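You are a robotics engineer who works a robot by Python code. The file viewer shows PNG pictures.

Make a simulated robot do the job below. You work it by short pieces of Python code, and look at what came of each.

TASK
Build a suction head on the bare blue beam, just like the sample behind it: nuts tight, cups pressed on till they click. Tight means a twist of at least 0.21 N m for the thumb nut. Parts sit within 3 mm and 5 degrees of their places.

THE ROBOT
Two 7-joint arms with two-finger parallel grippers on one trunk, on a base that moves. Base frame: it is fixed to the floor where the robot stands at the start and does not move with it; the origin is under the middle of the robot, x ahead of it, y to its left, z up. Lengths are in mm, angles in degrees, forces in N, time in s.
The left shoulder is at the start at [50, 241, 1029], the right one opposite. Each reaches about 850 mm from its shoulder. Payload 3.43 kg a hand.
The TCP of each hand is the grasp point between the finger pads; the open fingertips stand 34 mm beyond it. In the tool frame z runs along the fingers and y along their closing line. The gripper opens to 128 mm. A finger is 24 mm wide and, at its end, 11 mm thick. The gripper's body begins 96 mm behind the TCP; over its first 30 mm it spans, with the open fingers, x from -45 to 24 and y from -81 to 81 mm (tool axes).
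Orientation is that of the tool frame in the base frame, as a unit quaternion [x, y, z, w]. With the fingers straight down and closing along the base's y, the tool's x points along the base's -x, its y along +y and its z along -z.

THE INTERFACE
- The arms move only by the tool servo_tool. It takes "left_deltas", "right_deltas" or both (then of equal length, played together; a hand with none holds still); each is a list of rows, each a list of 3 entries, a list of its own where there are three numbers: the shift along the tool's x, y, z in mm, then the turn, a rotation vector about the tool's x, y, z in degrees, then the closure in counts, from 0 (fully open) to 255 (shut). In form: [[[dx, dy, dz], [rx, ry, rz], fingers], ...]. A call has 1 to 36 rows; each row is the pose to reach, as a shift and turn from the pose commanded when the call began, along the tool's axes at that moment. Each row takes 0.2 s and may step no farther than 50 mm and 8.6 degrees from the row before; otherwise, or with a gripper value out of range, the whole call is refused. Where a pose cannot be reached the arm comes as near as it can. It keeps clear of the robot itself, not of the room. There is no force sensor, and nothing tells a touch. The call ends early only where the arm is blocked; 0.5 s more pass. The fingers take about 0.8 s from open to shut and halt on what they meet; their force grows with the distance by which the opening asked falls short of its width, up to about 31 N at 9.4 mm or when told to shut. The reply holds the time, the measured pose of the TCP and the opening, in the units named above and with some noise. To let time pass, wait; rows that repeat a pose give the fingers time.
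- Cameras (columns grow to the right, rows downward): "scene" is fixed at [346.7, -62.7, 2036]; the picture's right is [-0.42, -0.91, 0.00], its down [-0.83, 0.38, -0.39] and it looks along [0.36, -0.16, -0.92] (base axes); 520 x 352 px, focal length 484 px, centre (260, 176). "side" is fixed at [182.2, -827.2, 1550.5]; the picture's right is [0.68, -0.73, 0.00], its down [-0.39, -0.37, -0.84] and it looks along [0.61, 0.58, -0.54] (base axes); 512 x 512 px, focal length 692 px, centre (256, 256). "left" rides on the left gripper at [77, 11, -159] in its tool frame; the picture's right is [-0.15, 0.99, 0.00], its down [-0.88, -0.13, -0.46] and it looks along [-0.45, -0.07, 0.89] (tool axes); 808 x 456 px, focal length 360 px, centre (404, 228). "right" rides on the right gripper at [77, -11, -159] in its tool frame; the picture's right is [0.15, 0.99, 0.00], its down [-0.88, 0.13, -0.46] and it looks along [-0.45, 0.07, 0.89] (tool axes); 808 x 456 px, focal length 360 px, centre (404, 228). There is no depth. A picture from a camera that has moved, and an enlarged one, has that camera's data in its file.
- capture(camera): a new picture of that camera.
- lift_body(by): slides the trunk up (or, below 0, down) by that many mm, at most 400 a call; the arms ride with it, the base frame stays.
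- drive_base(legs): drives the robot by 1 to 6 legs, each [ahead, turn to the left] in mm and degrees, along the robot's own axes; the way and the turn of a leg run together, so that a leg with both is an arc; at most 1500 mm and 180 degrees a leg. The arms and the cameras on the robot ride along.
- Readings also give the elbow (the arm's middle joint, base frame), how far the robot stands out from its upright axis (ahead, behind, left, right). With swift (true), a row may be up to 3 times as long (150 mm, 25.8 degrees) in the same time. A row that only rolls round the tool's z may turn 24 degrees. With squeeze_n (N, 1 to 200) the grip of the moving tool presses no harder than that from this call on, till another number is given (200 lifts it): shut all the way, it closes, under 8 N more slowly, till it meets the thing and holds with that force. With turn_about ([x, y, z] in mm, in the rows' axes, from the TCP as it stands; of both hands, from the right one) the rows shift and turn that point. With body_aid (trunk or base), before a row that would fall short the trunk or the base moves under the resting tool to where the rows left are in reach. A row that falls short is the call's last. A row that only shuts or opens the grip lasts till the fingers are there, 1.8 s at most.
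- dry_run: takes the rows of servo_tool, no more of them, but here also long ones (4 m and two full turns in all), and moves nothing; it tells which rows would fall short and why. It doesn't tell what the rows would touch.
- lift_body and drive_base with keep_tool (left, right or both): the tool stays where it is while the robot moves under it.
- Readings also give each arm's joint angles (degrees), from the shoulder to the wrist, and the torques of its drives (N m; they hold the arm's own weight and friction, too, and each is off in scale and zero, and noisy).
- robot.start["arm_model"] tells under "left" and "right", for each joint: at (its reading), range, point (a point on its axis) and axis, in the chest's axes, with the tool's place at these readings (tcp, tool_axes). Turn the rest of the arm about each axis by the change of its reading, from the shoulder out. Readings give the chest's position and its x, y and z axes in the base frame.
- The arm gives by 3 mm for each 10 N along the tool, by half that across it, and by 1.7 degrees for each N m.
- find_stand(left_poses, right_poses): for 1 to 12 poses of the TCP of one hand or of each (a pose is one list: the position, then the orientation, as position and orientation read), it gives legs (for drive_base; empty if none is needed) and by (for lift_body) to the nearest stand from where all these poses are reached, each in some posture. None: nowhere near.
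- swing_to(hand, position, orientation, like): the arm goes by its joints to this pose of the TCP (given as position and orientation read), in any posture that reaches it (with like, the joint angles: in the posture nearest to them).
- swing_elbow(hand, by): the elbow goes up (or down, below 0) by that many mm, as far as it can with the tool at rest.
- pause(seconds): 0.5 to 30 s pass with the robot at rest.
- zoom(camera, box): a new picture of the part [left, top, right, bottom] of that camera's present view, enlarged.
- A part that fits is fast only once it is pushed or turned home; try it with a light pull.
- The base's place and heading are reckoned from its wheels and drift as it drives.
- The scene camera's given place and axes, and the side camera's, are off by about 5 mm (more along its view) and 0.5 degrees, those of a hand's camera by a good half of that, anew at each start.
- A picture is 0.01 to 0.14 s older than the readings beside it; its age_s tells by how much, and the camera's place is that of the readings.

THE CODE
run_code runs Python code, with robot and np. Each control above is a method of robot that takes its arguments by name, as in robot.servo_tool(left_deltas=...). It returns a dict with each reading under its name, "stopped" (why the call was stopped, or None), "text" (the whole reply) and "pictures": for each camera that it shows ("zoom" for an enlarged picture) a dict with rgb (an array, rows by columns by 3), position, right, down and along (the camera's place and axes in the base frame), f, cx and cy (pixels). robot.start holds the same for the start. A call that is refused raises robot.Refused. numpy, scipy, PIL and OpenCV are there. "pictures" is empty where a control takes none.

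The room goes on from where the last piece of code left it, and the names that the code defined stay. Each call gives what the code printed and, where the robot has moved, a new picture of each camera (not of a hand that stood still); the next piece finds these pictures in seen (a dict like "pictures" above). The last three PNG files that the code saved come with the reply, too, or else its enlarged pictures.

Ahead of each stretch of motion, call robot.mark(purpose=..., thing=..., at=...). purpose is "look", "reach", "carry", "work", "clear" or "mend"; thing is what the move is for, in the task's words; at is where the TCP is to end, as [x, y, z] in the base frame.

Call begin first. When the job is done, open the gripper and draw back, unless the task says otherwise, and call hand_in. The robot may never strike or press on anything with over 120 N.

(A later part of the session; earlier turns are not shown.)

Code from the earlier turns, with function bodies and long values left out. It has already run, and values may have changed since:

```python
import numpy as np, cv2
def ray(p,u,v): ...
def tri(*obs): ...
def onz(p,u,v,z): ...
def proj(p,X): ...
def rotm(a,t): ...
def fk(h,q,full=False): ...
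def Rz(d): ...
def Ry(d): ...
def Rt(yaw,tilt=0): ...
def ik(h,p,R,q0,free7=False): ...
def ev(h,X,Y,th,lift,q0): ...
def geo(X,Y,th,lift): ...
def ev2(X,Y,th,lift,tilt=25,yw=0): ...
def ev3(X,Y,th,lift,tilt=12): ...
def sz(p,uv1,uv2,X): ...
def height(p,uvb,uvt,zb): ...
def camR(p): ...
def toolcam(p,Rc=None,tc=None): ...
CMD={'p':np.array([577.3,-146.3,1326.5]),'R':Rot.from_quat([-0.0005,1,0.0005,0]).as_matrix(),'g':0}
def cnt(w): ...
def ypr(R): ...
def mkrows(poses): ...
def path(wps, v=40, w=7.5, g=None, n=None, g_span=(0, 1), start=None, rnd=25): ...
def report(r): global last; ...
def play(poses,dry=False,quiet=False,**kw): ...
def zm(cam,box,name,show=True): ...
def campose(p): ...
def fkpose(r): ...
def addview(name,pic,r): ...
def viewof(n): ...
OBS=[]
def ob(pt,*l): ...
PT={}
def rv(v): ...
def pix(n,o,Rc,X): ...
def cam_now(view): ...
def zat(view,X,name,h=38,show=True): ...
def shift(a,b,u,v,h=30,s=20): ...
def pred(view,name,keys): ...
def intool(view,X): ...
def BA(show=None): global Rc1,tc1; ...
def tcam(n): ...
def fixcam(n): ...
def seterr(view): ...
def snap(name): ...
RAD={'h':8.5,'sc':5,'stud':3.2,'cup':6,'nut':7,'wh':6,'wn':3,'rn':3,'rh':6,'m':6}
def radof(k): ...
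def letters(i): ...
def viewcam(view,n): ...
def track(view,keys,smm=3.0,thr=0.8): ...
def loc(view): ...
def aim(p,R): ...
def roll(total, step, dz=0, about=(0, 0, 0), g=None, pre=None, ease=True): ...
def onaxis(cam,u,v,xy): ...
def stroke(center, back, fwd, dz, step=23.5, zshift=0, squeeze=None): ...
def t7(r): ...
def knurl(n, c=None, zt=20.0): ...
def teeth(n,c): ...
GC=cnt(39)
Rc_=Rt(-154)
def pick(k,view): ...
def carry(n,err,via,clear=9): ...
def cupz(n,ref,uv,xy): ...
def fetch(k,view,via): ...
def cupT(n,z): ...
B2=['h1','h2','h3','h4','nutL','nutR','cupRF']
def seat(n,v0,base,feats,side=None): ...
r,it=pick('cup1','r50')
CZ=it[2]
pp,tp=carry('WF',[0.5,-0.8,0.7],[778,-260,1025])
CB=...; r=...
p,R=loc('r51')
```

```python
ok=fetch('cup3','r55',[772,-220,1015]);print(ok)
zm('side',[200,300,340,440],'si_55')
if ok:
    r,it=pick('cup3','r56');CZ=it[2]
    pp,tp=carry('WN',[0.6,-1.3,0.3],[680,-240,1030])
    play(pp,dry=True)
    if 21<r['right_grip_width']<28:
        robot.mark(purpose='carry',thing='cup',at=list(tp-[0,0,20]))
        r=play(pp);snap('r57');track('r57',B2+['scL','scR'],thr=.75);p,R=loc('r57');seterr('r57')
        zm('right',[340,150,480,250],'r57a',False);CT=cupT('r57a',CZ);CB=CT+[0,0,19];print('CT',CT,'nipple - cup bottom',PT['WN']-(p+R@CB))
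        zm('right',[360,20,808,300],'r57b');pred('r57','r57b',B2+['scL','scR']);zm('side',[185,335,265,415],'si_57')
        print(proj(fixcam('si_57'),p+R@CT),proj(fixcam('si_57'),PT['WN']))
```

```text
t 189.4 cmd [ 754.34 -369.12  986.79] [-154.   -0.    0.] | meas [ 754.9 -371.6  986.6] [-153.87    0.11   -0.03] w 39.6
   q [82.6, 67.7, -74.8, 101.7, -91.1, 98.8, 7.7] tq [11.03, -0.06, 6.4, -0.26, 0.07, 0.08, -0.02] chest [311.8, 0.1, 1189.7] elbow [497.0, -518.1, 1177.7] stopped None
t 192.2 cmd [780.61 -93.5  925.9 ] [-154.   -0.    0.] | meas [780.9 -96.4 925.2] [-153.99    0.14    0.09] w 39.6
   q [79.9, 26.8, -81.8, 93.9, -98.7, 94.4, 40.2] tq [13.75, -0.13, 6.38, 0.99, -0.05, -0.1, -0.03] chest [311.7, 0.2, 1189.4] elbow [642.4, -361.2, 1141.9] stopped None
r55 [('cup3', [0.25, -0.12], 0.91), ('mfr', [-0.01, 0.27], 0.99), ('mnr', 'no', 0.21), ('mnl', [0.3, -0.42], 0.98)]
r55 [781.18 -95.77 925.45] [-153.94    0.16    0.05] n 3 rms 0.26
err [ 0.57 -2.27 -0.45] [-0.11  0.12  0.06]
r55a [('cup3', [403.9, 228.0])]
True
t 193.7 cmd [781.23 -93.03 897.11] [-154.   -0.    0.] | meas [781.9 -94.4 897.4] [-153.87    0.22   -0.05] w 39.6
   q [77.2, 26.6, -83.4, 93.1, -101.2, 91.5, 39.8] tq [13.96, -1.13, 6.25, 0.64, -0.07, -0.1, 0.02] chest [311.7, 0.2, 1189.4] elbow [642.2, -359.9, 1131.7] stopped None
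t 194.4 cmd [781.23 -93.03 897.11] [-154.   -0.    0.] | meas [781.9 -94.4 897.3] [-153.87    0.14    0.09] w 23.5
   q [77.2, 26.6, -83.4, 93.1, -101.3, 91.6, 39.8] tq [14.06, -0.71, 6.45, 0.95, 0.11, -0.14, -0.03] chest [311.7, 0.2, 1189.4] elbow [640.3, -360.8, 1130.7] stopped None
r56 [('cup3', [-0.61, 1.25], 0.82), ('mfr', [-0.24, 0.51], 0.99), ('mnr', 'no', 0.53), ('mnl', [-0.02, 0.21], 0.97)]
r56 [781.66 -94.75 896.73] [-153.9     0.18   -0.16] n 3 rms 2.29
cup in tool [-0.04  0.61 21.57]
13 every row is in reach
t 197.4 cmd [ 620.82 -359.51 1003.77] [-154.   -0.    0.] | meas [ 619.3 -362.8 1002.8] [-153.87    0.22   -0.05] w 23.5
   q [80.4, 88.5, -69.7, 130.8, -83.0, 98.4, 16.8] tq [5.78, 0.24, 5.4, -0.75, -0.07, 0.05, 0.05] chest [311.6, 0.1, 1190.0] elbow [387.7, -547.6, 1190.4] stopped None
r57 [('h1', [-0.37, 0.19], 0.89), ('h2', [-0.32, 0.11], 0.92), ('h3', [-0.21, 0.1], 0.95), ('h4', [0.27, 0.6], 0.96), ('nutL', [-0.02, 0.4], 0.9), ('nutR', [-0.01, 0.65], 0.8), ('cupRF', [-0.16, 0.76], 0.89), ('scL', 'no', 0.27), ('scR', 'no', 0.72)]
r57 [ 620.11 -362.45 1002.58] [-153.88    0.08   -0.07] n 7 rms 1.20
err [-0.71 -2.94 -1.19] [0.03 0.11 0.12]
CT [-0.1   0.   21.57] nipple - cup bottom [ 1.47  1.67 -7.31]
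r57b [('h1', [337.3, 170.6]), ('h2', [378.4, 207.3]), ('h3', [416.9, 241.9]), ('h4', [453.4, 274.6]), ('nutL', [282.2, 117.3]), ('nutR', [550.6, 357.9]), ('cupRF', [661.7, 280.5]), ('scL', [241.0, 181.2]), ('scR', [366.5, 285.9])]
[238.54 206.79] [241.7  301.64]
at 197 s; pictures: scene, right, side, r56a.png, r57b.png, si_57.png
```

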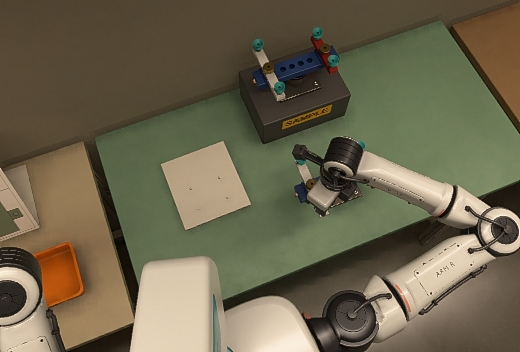

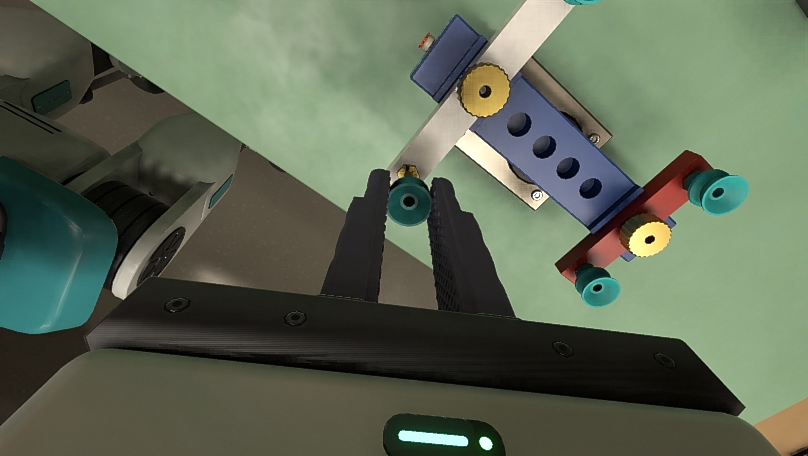

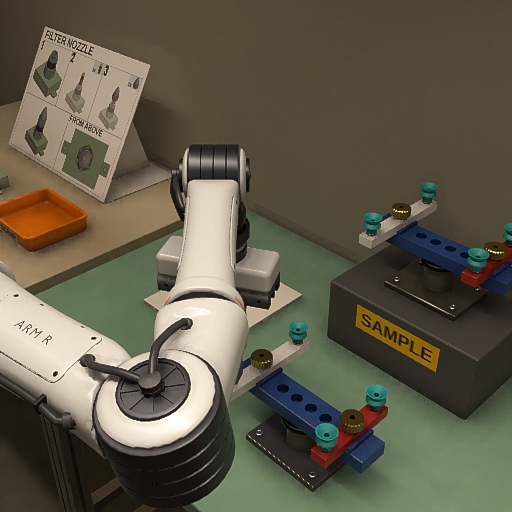

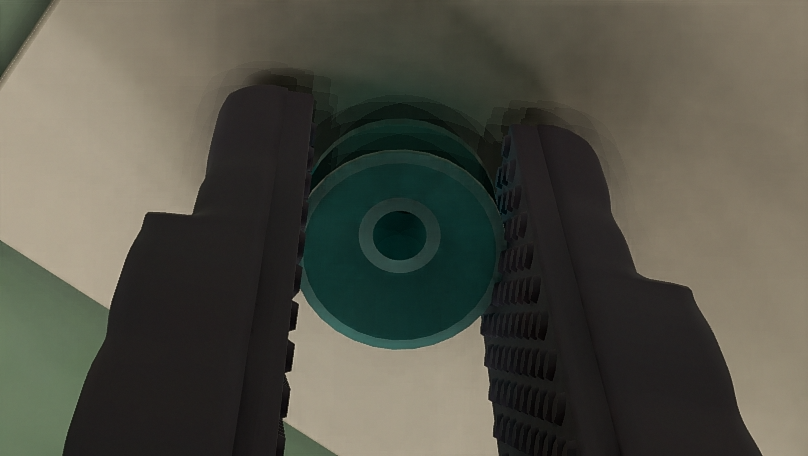

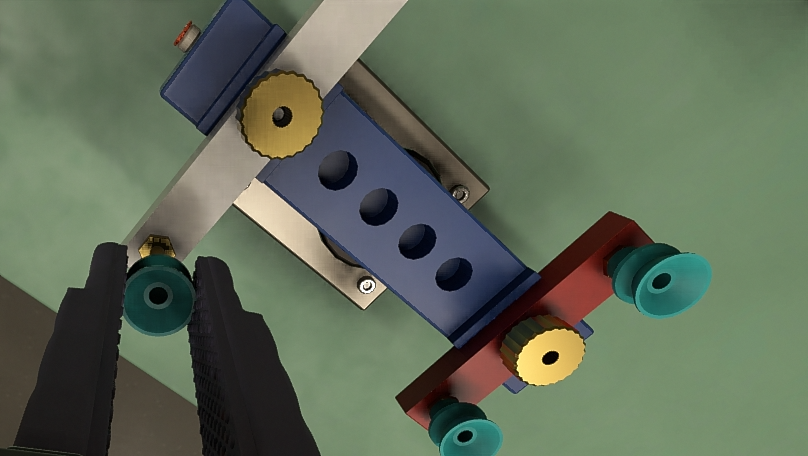

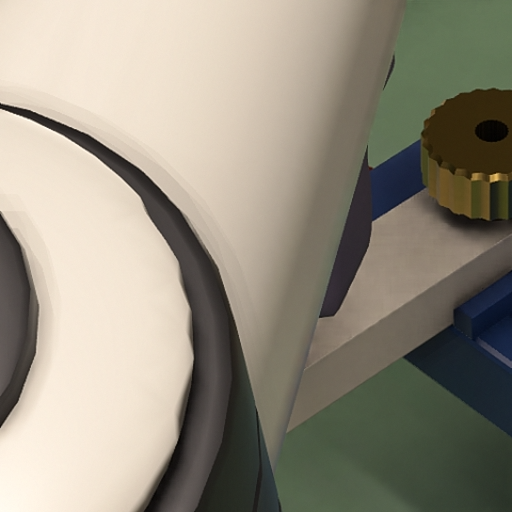

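```python
OBS[:]=[o for o in OBS if viewof(o[1])!='r57']
for k,uv in dict(h1=(337.7,170.3),h2=(378.7,207),h3=(417.3,241.5),h4=(454,274.3),nutL=(282.2,117),nutR=(550.5,358),cupRF=(661.3,280.7),scR=(367,286)).items(): ob(k,('r57b',*uv))
p,R=loc('r57');seterr('r57');print('nipple - cup bottom',PT['WN']-(p+R@CB))
print(seat('WN','r57',58,B2+['scR']))
```

```text
r57 [ 620.05 -362.51 1002.55] [-153.83    0.17   -0.08] n 8 rms 0.28
err [-0.77 -2.99 -1.23] [0.   0.19 0.17]
nipple - cup bottom [ 1.6   1.74 -7.27]
t 198.6 cmd [ 622.42 -357.77  992.5 ] [-154.   -0.    0.] | meas [ 623.  -360.3  994.4] [-153.87    0.03    0.11] w 23.5
   q [79.3, 88.0, -70.4, 130.9, -84.5, 97.1, 17.2] tq [3.9, 0.76, 4.07, -0.59, -0.12, -0.34, -0.04] chest [311.3, 0.4, 1190.1] elbow [391.2, -548.8, 1193.1] stopped None
r58 [('h1', [0.48, 0.16], 0.98), ('h2', [0.5, 0.23], 0.98), ('h3', [0.6, 0.27], 0.98), ('h4', [0.64, 0.24], 0.98), ('nutL', [0.37, 0.28], 0.97), ('nutR', [0.48, 0.38], 0.98), ('cupRF', [0.31, 0.49], 0.97), ('scR', [0.51, -0.04], 0.88)]
r58 [ 622.41 -359.82  994.62] [-153.84    0.04   -0.  ] n 8 rms 0.55
ON: nipple - cup bottom [-0.87 -0.93  0.65] err [-0.01 -2.05  2.12]
not on
False
at 199 s; pictures: scene, right, side, 567_zoom.png, 568_zoom.png, 569_zoom.png
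```

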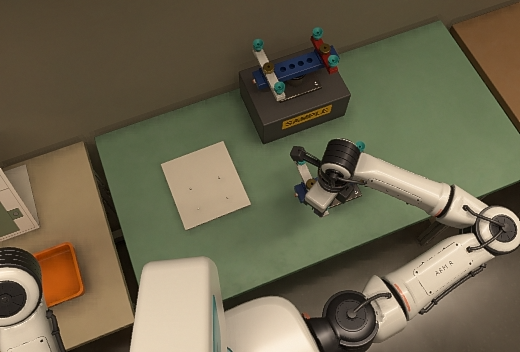

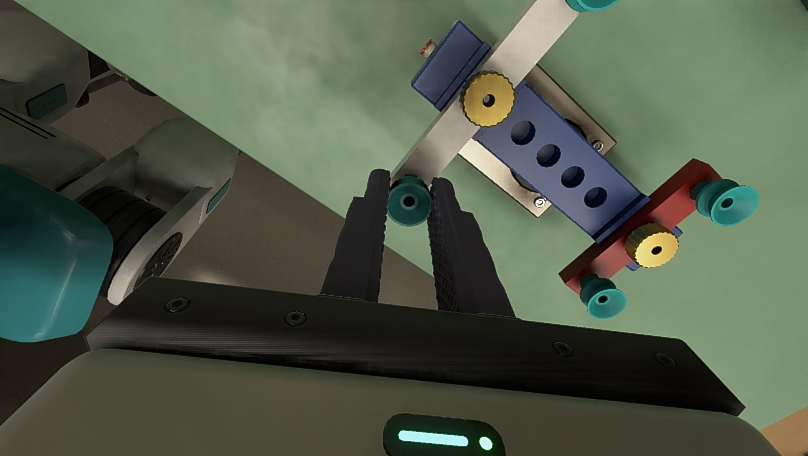

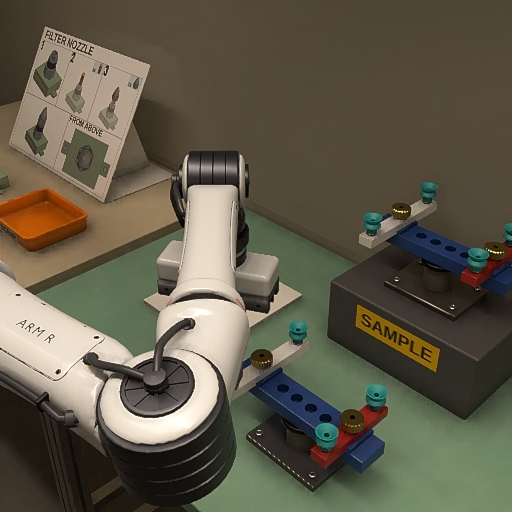

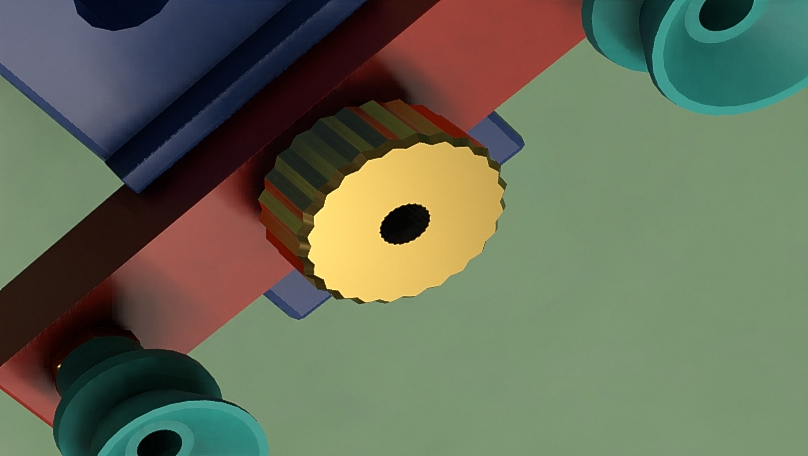

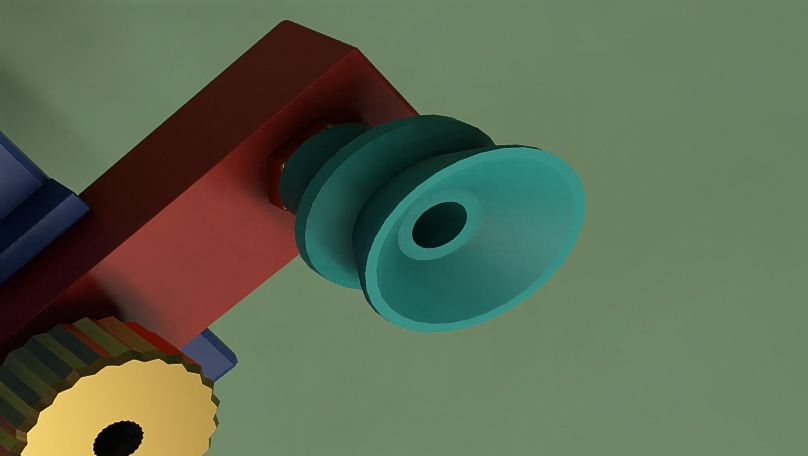

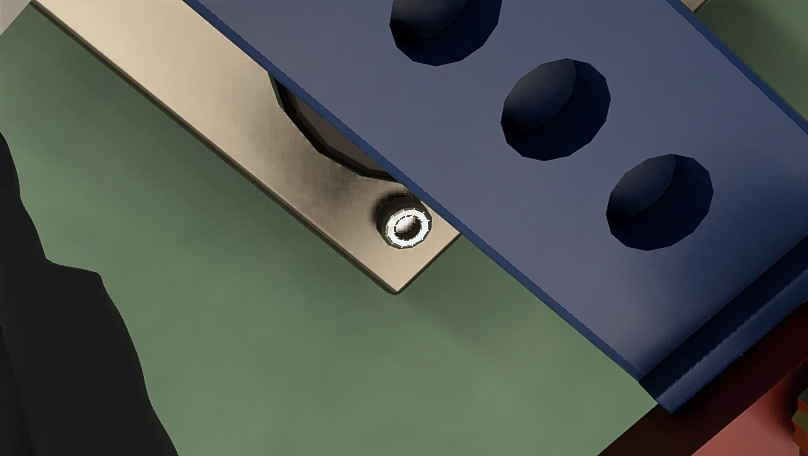

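```python
robot.mark(purpose='mend',thing='cup',at=[621.5,-360.8,991])
p0=CMD['p'].copy();d=np.array([-0.9,-0.95,0])
r=play([(p0+d*.6+[0,0,2],Rc_,255),(p0+d+[0,0,2],Rc_,255),(p0+d+[0,0,0],Rc_,255),(p0+d+[0,0,-1.5],Rc_,255)])
snap('r59');track('r59',B2+['scR'],thr=.75);p,R=loc('r59')
print('ON: nipple - cup bottom',PT['WN']-(p+R@CB),'err',p-CMD['p'])
zm('right',[340,150,480,250],'r59a');print(shift('r57a','r59a',400,235,h=45))
```

```text
t 199.8 cmd [ 621.52 -358.72  991.  ] [-154.   -0.    0.] | meas [ 621.8 -360.1  991.4] [-153.87    0.25    0.06] w 23.5
   q [78.9, 88.2, -70.6, 131.0, -84.8, 96.8, 17.2] tq [4.85, -0.01, 5.08, -0.46, 0.18, -0.45, 0.05] chest [311.6, 0.1, 1190.0] elbow [390.4, -548.6, 1192.8] stopped None
r59 [('h1', [0.05, -0.08], 0.98), ('h2', [0.04, 0.0], 0.98), ('h3', [0.1, 0.02], 0.98), ('h4', [0.1, 0.0], 0.98), ('nutL', [0.04, 0.08], 0.97), ('nutR', [-0.1, 0.13], 0.98), ('cupRF', [-0.25, 0.21], 0.97), ('scR', [-0.11, -0.27], 0.88)]
r59 [ 621.61 -360.54  991.99] [-153.86    0.17   -0.06] n 8 rms 0.58
ON: nipple - cup bottom [ 0.03 -0.21  3.28] err [ 0.09 -1.82  0.99]
[0.03 0.02]
at 200 s; pictures: scene, side, r59a.png
```

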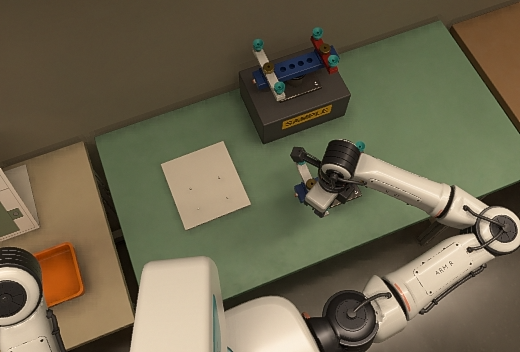

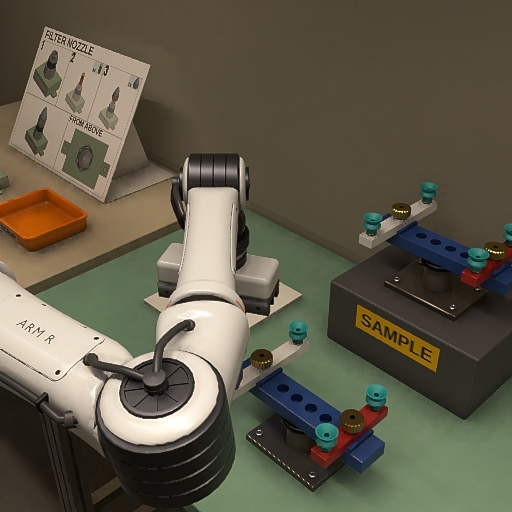

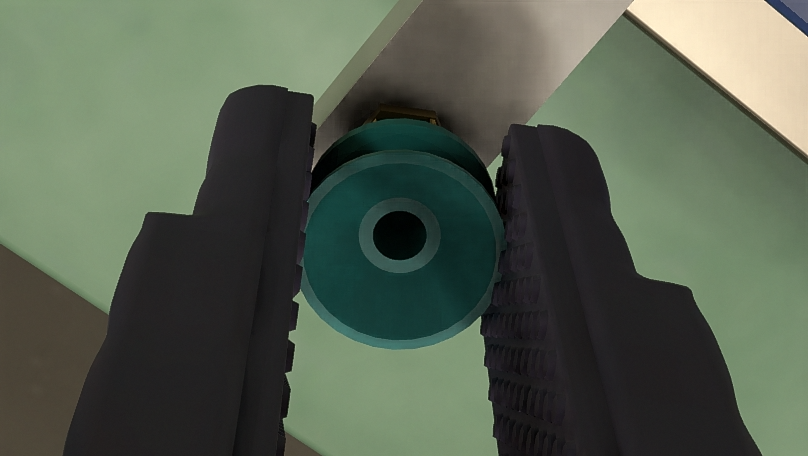

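```python
robot.mark(purpose='work',thing='cup',at=[621.6,-360.6,984.4])
play(path([([CMD['p'][0],CMD['p'][1],980.0],Rc_)],n=5));snap('r60');track('r60',B2+['scR'],thr=.75);p,R=loc('r60')
off=PT['WN']-(p+R@CB);print('PRESSED',off,'err',p-CMD['p'])
if off[2]>10.2:
    play(path([([CMD['p'][0],CMD['p'][1],p[2]-0.9+2.7],Rc_)],n=3));snap('r61');track('r61',B2+['scR'],thr=.75);p2,R=loc('r61')
    print('PULLED',PT['WN']-(p2+R@CB),'err',p2-CMD['p'])
zm('right',[340,150,480,250],'r61a');print(shift('r57a','r61a',400,235,h=45))
```

```text
t 200.9 cmd [ 621.52 -358.72  980.  ] [-154.   -0.    0.] | meas [ 622.5 -361.   983.3] [-153.87    0.45   -0.1 ] w 23.6
   q [77.8, 88.2, -71.3, 130.8, -85.8, 95.5, 16.9] tq [3.69, -1.46, 3.76, -0.14, 0.18, -1.55, 0.05] chest [309.7, 0.6, 1191.0] elbow [390.6, -549.1, 1189.6] stopped None
r60 [('h1', [0.1, 0.58], 0.98), ('h2', [0.09, 0.66], 0.98), ('h3', [0.17, 0.67], 0.98), ('h4', [0.2, 0.65], 0.98), ('nutL', [0.02, 0.69], 0.97), ('nutR', [0.01, 0.76], 0.98), ('cupRF', [-0.13, 0.82], 0.95), ('scR', [0.02, 0.44], 0.87)]
r60 [ 621.68 -361.    983.87] [-153.89    0.32   -0.21] n 8 rms 0.54
PRESSED [ 0.11  0.2  11.4 ] err [ 0.16 -2.28  3.87]
t 201.7 cmd [ 621.52 -358.72  985.67] [-154.   -0.    0.] | meas [ 622.6 -361.   983.3] [-153.87    0.45   -0.1 ] w 23.4
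   q [77.8, 88.2, -71.2, 131.0, -85.7, 95.7, 17.0] tq [7.1, -0.23, 7.09, -0.5, 0.4, -0.97, -0.05] chest [310.4, 0.5, 1191.0] elbow [390.6, -549.1, 1189.6] stopped None
r61 [('h1', [-0.07, 0.84], 0.98), ('h2', [-0.05, 0.94], 0.97), ('h3', [0.04, 0.98], 0.98), ('h4', [0.1, 0.97], 0.98), ('nutL', [-0.17, 0.94], 0.97), ('nutR', [-0.04, 1.12], 0.98), ('cupRF', [-0.21, 1.23], 0.95), ('scR', [-0.14, 0.72], 0.87)]
r61 [ 621.71 -361.    983.93] [-153.89    0.37   -0.2 ] n 8 rms 0.54
PULLED [ 0.1   0.23 11.34] err [ 0.19 -2.28 -1.74]
[0.02 0.53]
at 202 s; pictures: scene, right, side, r61a.png
```

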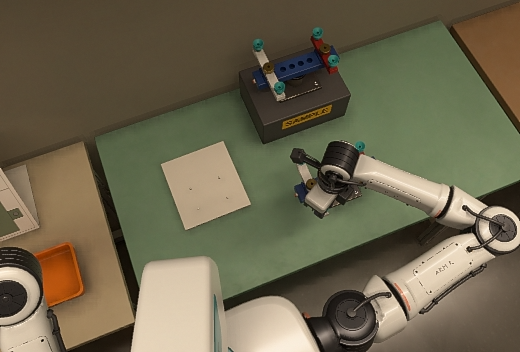

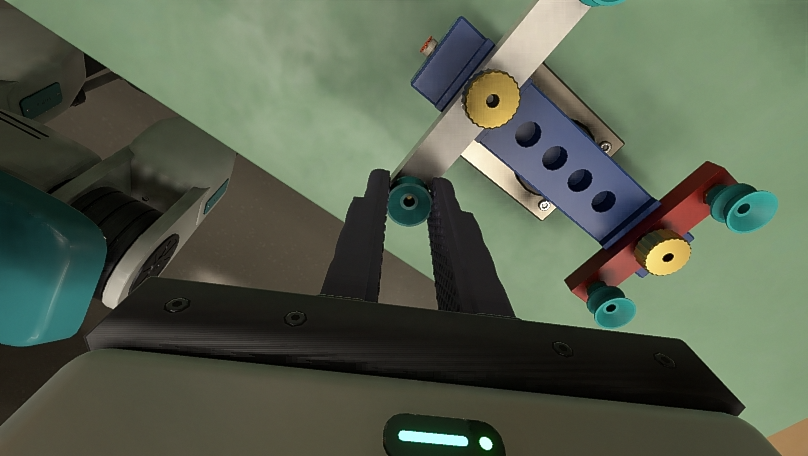

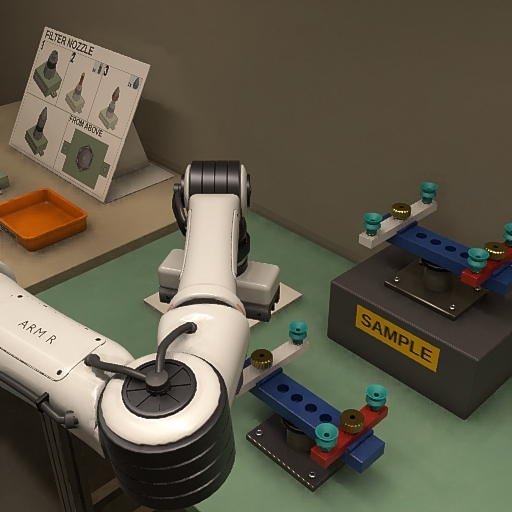

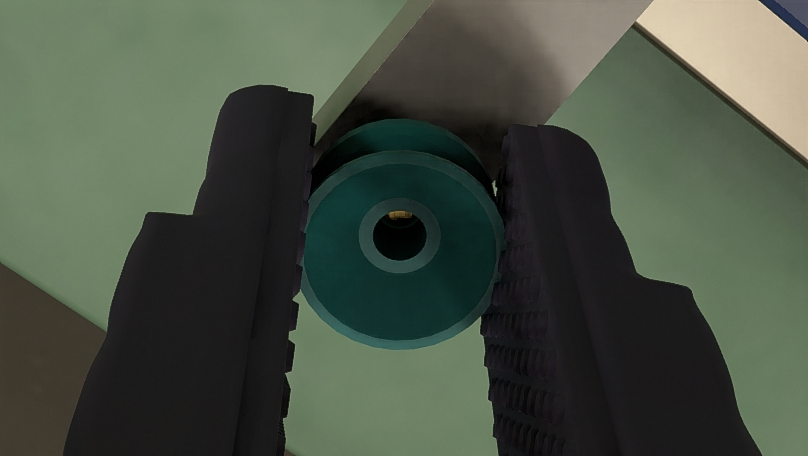

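```python
robot.mark(purpose='clear',thing='cup',at=[715,-160,1080])
play([(CMD['p'],CMD['R'],GC)])
pp=path([(CMD['p']+[0,0,65],Rc_),([715,-160,1080],Rc_)],v=38,g=GC,rnd=28)
pp=[(p,R,GC if i<3 else 0) for i,(p,R,g) in enumerate(pp)]
play(pp)
zm('side',[195,305,405,495],'fin1');zm('scene',[230,15,400,230],'fin2');zm('side',[200,300,340,440],'fin3')
```

```text
t 202.5 cmd [ 621.52 -358.72  985.67] [-154.   -0.    0.] | meas [ 624.5 -359.2  984.9] [-153.87    0.16    0.2 ] w 39.6
   q [78.0, 88.0, -70.9, 131.1, -85.9, 95.8, 17.4] tq [5.82, 1.27, 5.26, -0.24, -0.09, -0.02, 0.03] chest [310.6, 0.9, 1191.2] elbow [394.1, -550.0, 1193.7] stopped None
t 205.0 cmd [ 715. -160. 1080.] [-154.   -0.    0.] | meas [ 717.  -159.7 1080.5] [-153.98    0.22   -0.05] w 127.6
   q [103.6, 41.1, -82.5, 109.1, -74.5, 102.0, 44.5] tq [11.62, -1.46, 6.06, -1.58, -0.1, -0.09, -0.02] chest [310.8, 0.6, 1189.4] elbow [602.5, -427.8, 1247.8] stopped None
at 205 s; pictures: scene, right, side, fin1.png, fin2.png, fin3.png
```

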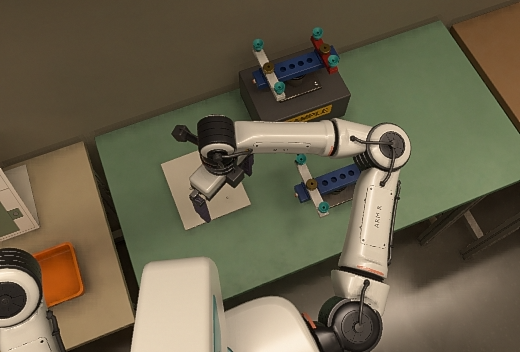

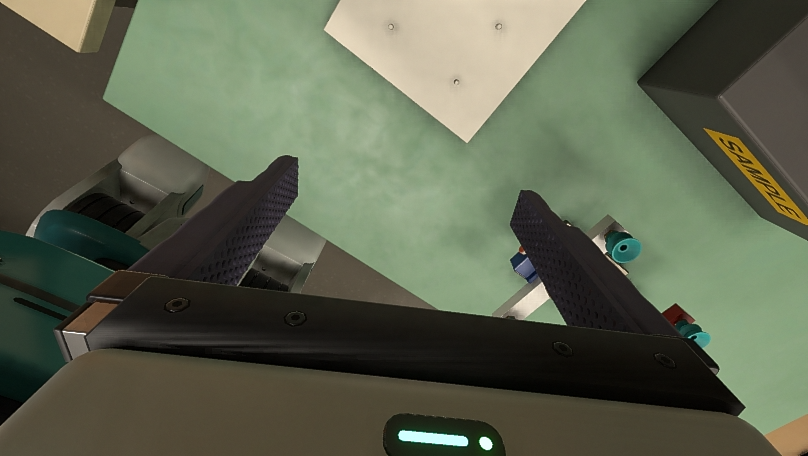

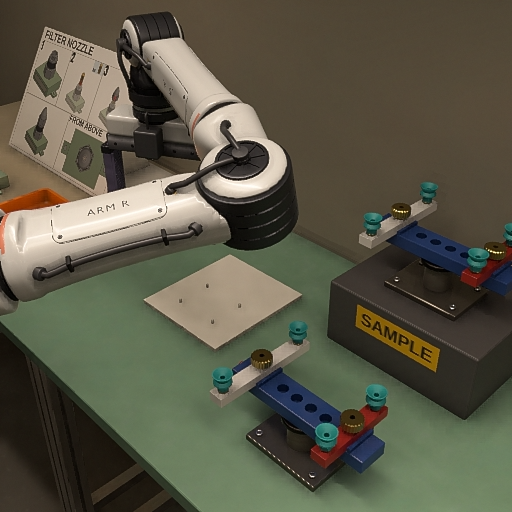

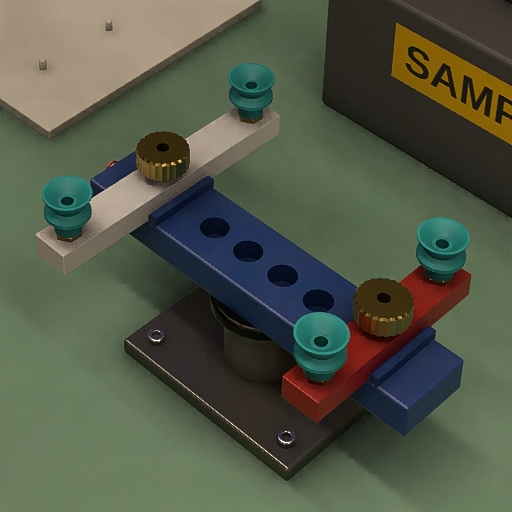

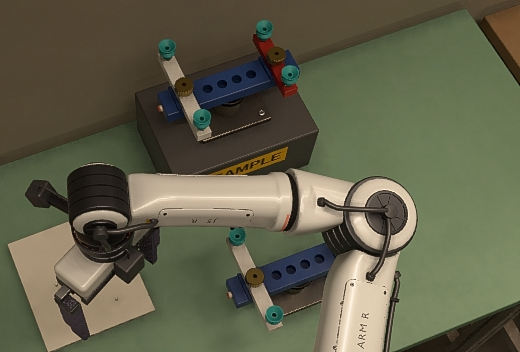

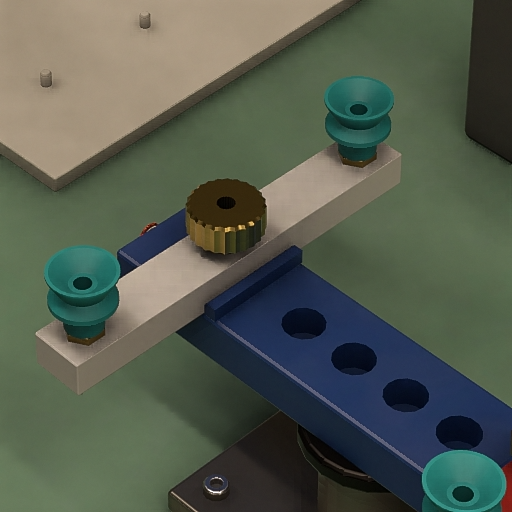

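```python
c=fixcam('fin3');print('WF',onaxis(c,358.5,109,PT['WF']),'WN',onaxis(c,82.5,283.5,PT['WN']),'nutL',onaxis(c,226,202.5,PT['studL']))
zm('side',[290,370,400,480],'fin4');c=fixcam('fin4')
for k,uv,xy in(('RF',(402.5,116.5),PT['RF']),('RN',(170.5,302),PT['RN']),('nutR',(290.5,219),PT['studR'])):
    d=shift('si_49','fin4',*uv,h=20,s=10);print(k,d,onaxis(c,uv[0]+d[0],uv[1]+d[1],xy))
# sample: cup floor height relative to its nut top
cs=fixcam('S2');xn,_=tri((cs,393,181),(fixcam('sc_sample'),348.5,96));u=np.array([np.cos(np.radians(-2.9)),np.sin(np.radians(-2.9)),0])
print('sample cup floor - nut top',onaxis(cs,263,255,xn-45*u)[0]-xn[2])
print('bar yaws',np.degrees(np.arctan2(*(PT['WF']-PT['WN'])[[1,0]])),np.degrees(np.arctan2(*(PT['RF']-PT['RN'])[[1,0]])),'beam',np.degrees(np.arctan2(*(PT['studL']-PT['studR'])[[1,0]]))-90)
print('white nut knurl unchanged',shift('si_37','fin3',226,225,h=25,s=8))
```

```text
WF (np.float64(962.8871400086707), 0.1956371866637735) WN (np.float64(962.3672052912261), 0.03540239822446177) nutL (np.float64(957.7114672842328), -0.0024941432281041023)
RF [-0.   -0.02] (np.float64(962.7840277300097), -0.17065086439056149)
RN [ 0.01 -0.01] (np.float64(962.9306635268431), -0.13863233879309395)
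nutR [ 0.01 -0.01] (np.float64(957.9090443915148), -0.059003324331857517)
sample cup floor - nut top 4.689339464413251
bar yaws -3.8477211650704435 -3.097719857894684 beam -3.2114308864073706
white nut knurl unchanged [ 0.01 -0.01]
at 205 s; pictures: fin4.png
```

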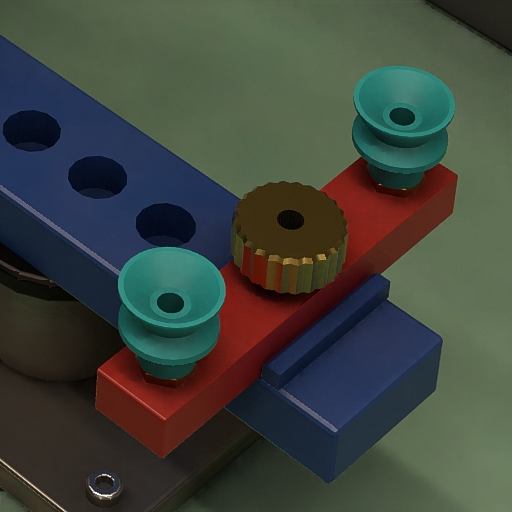

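Request:
hand_in()

```text
Handed in.
```

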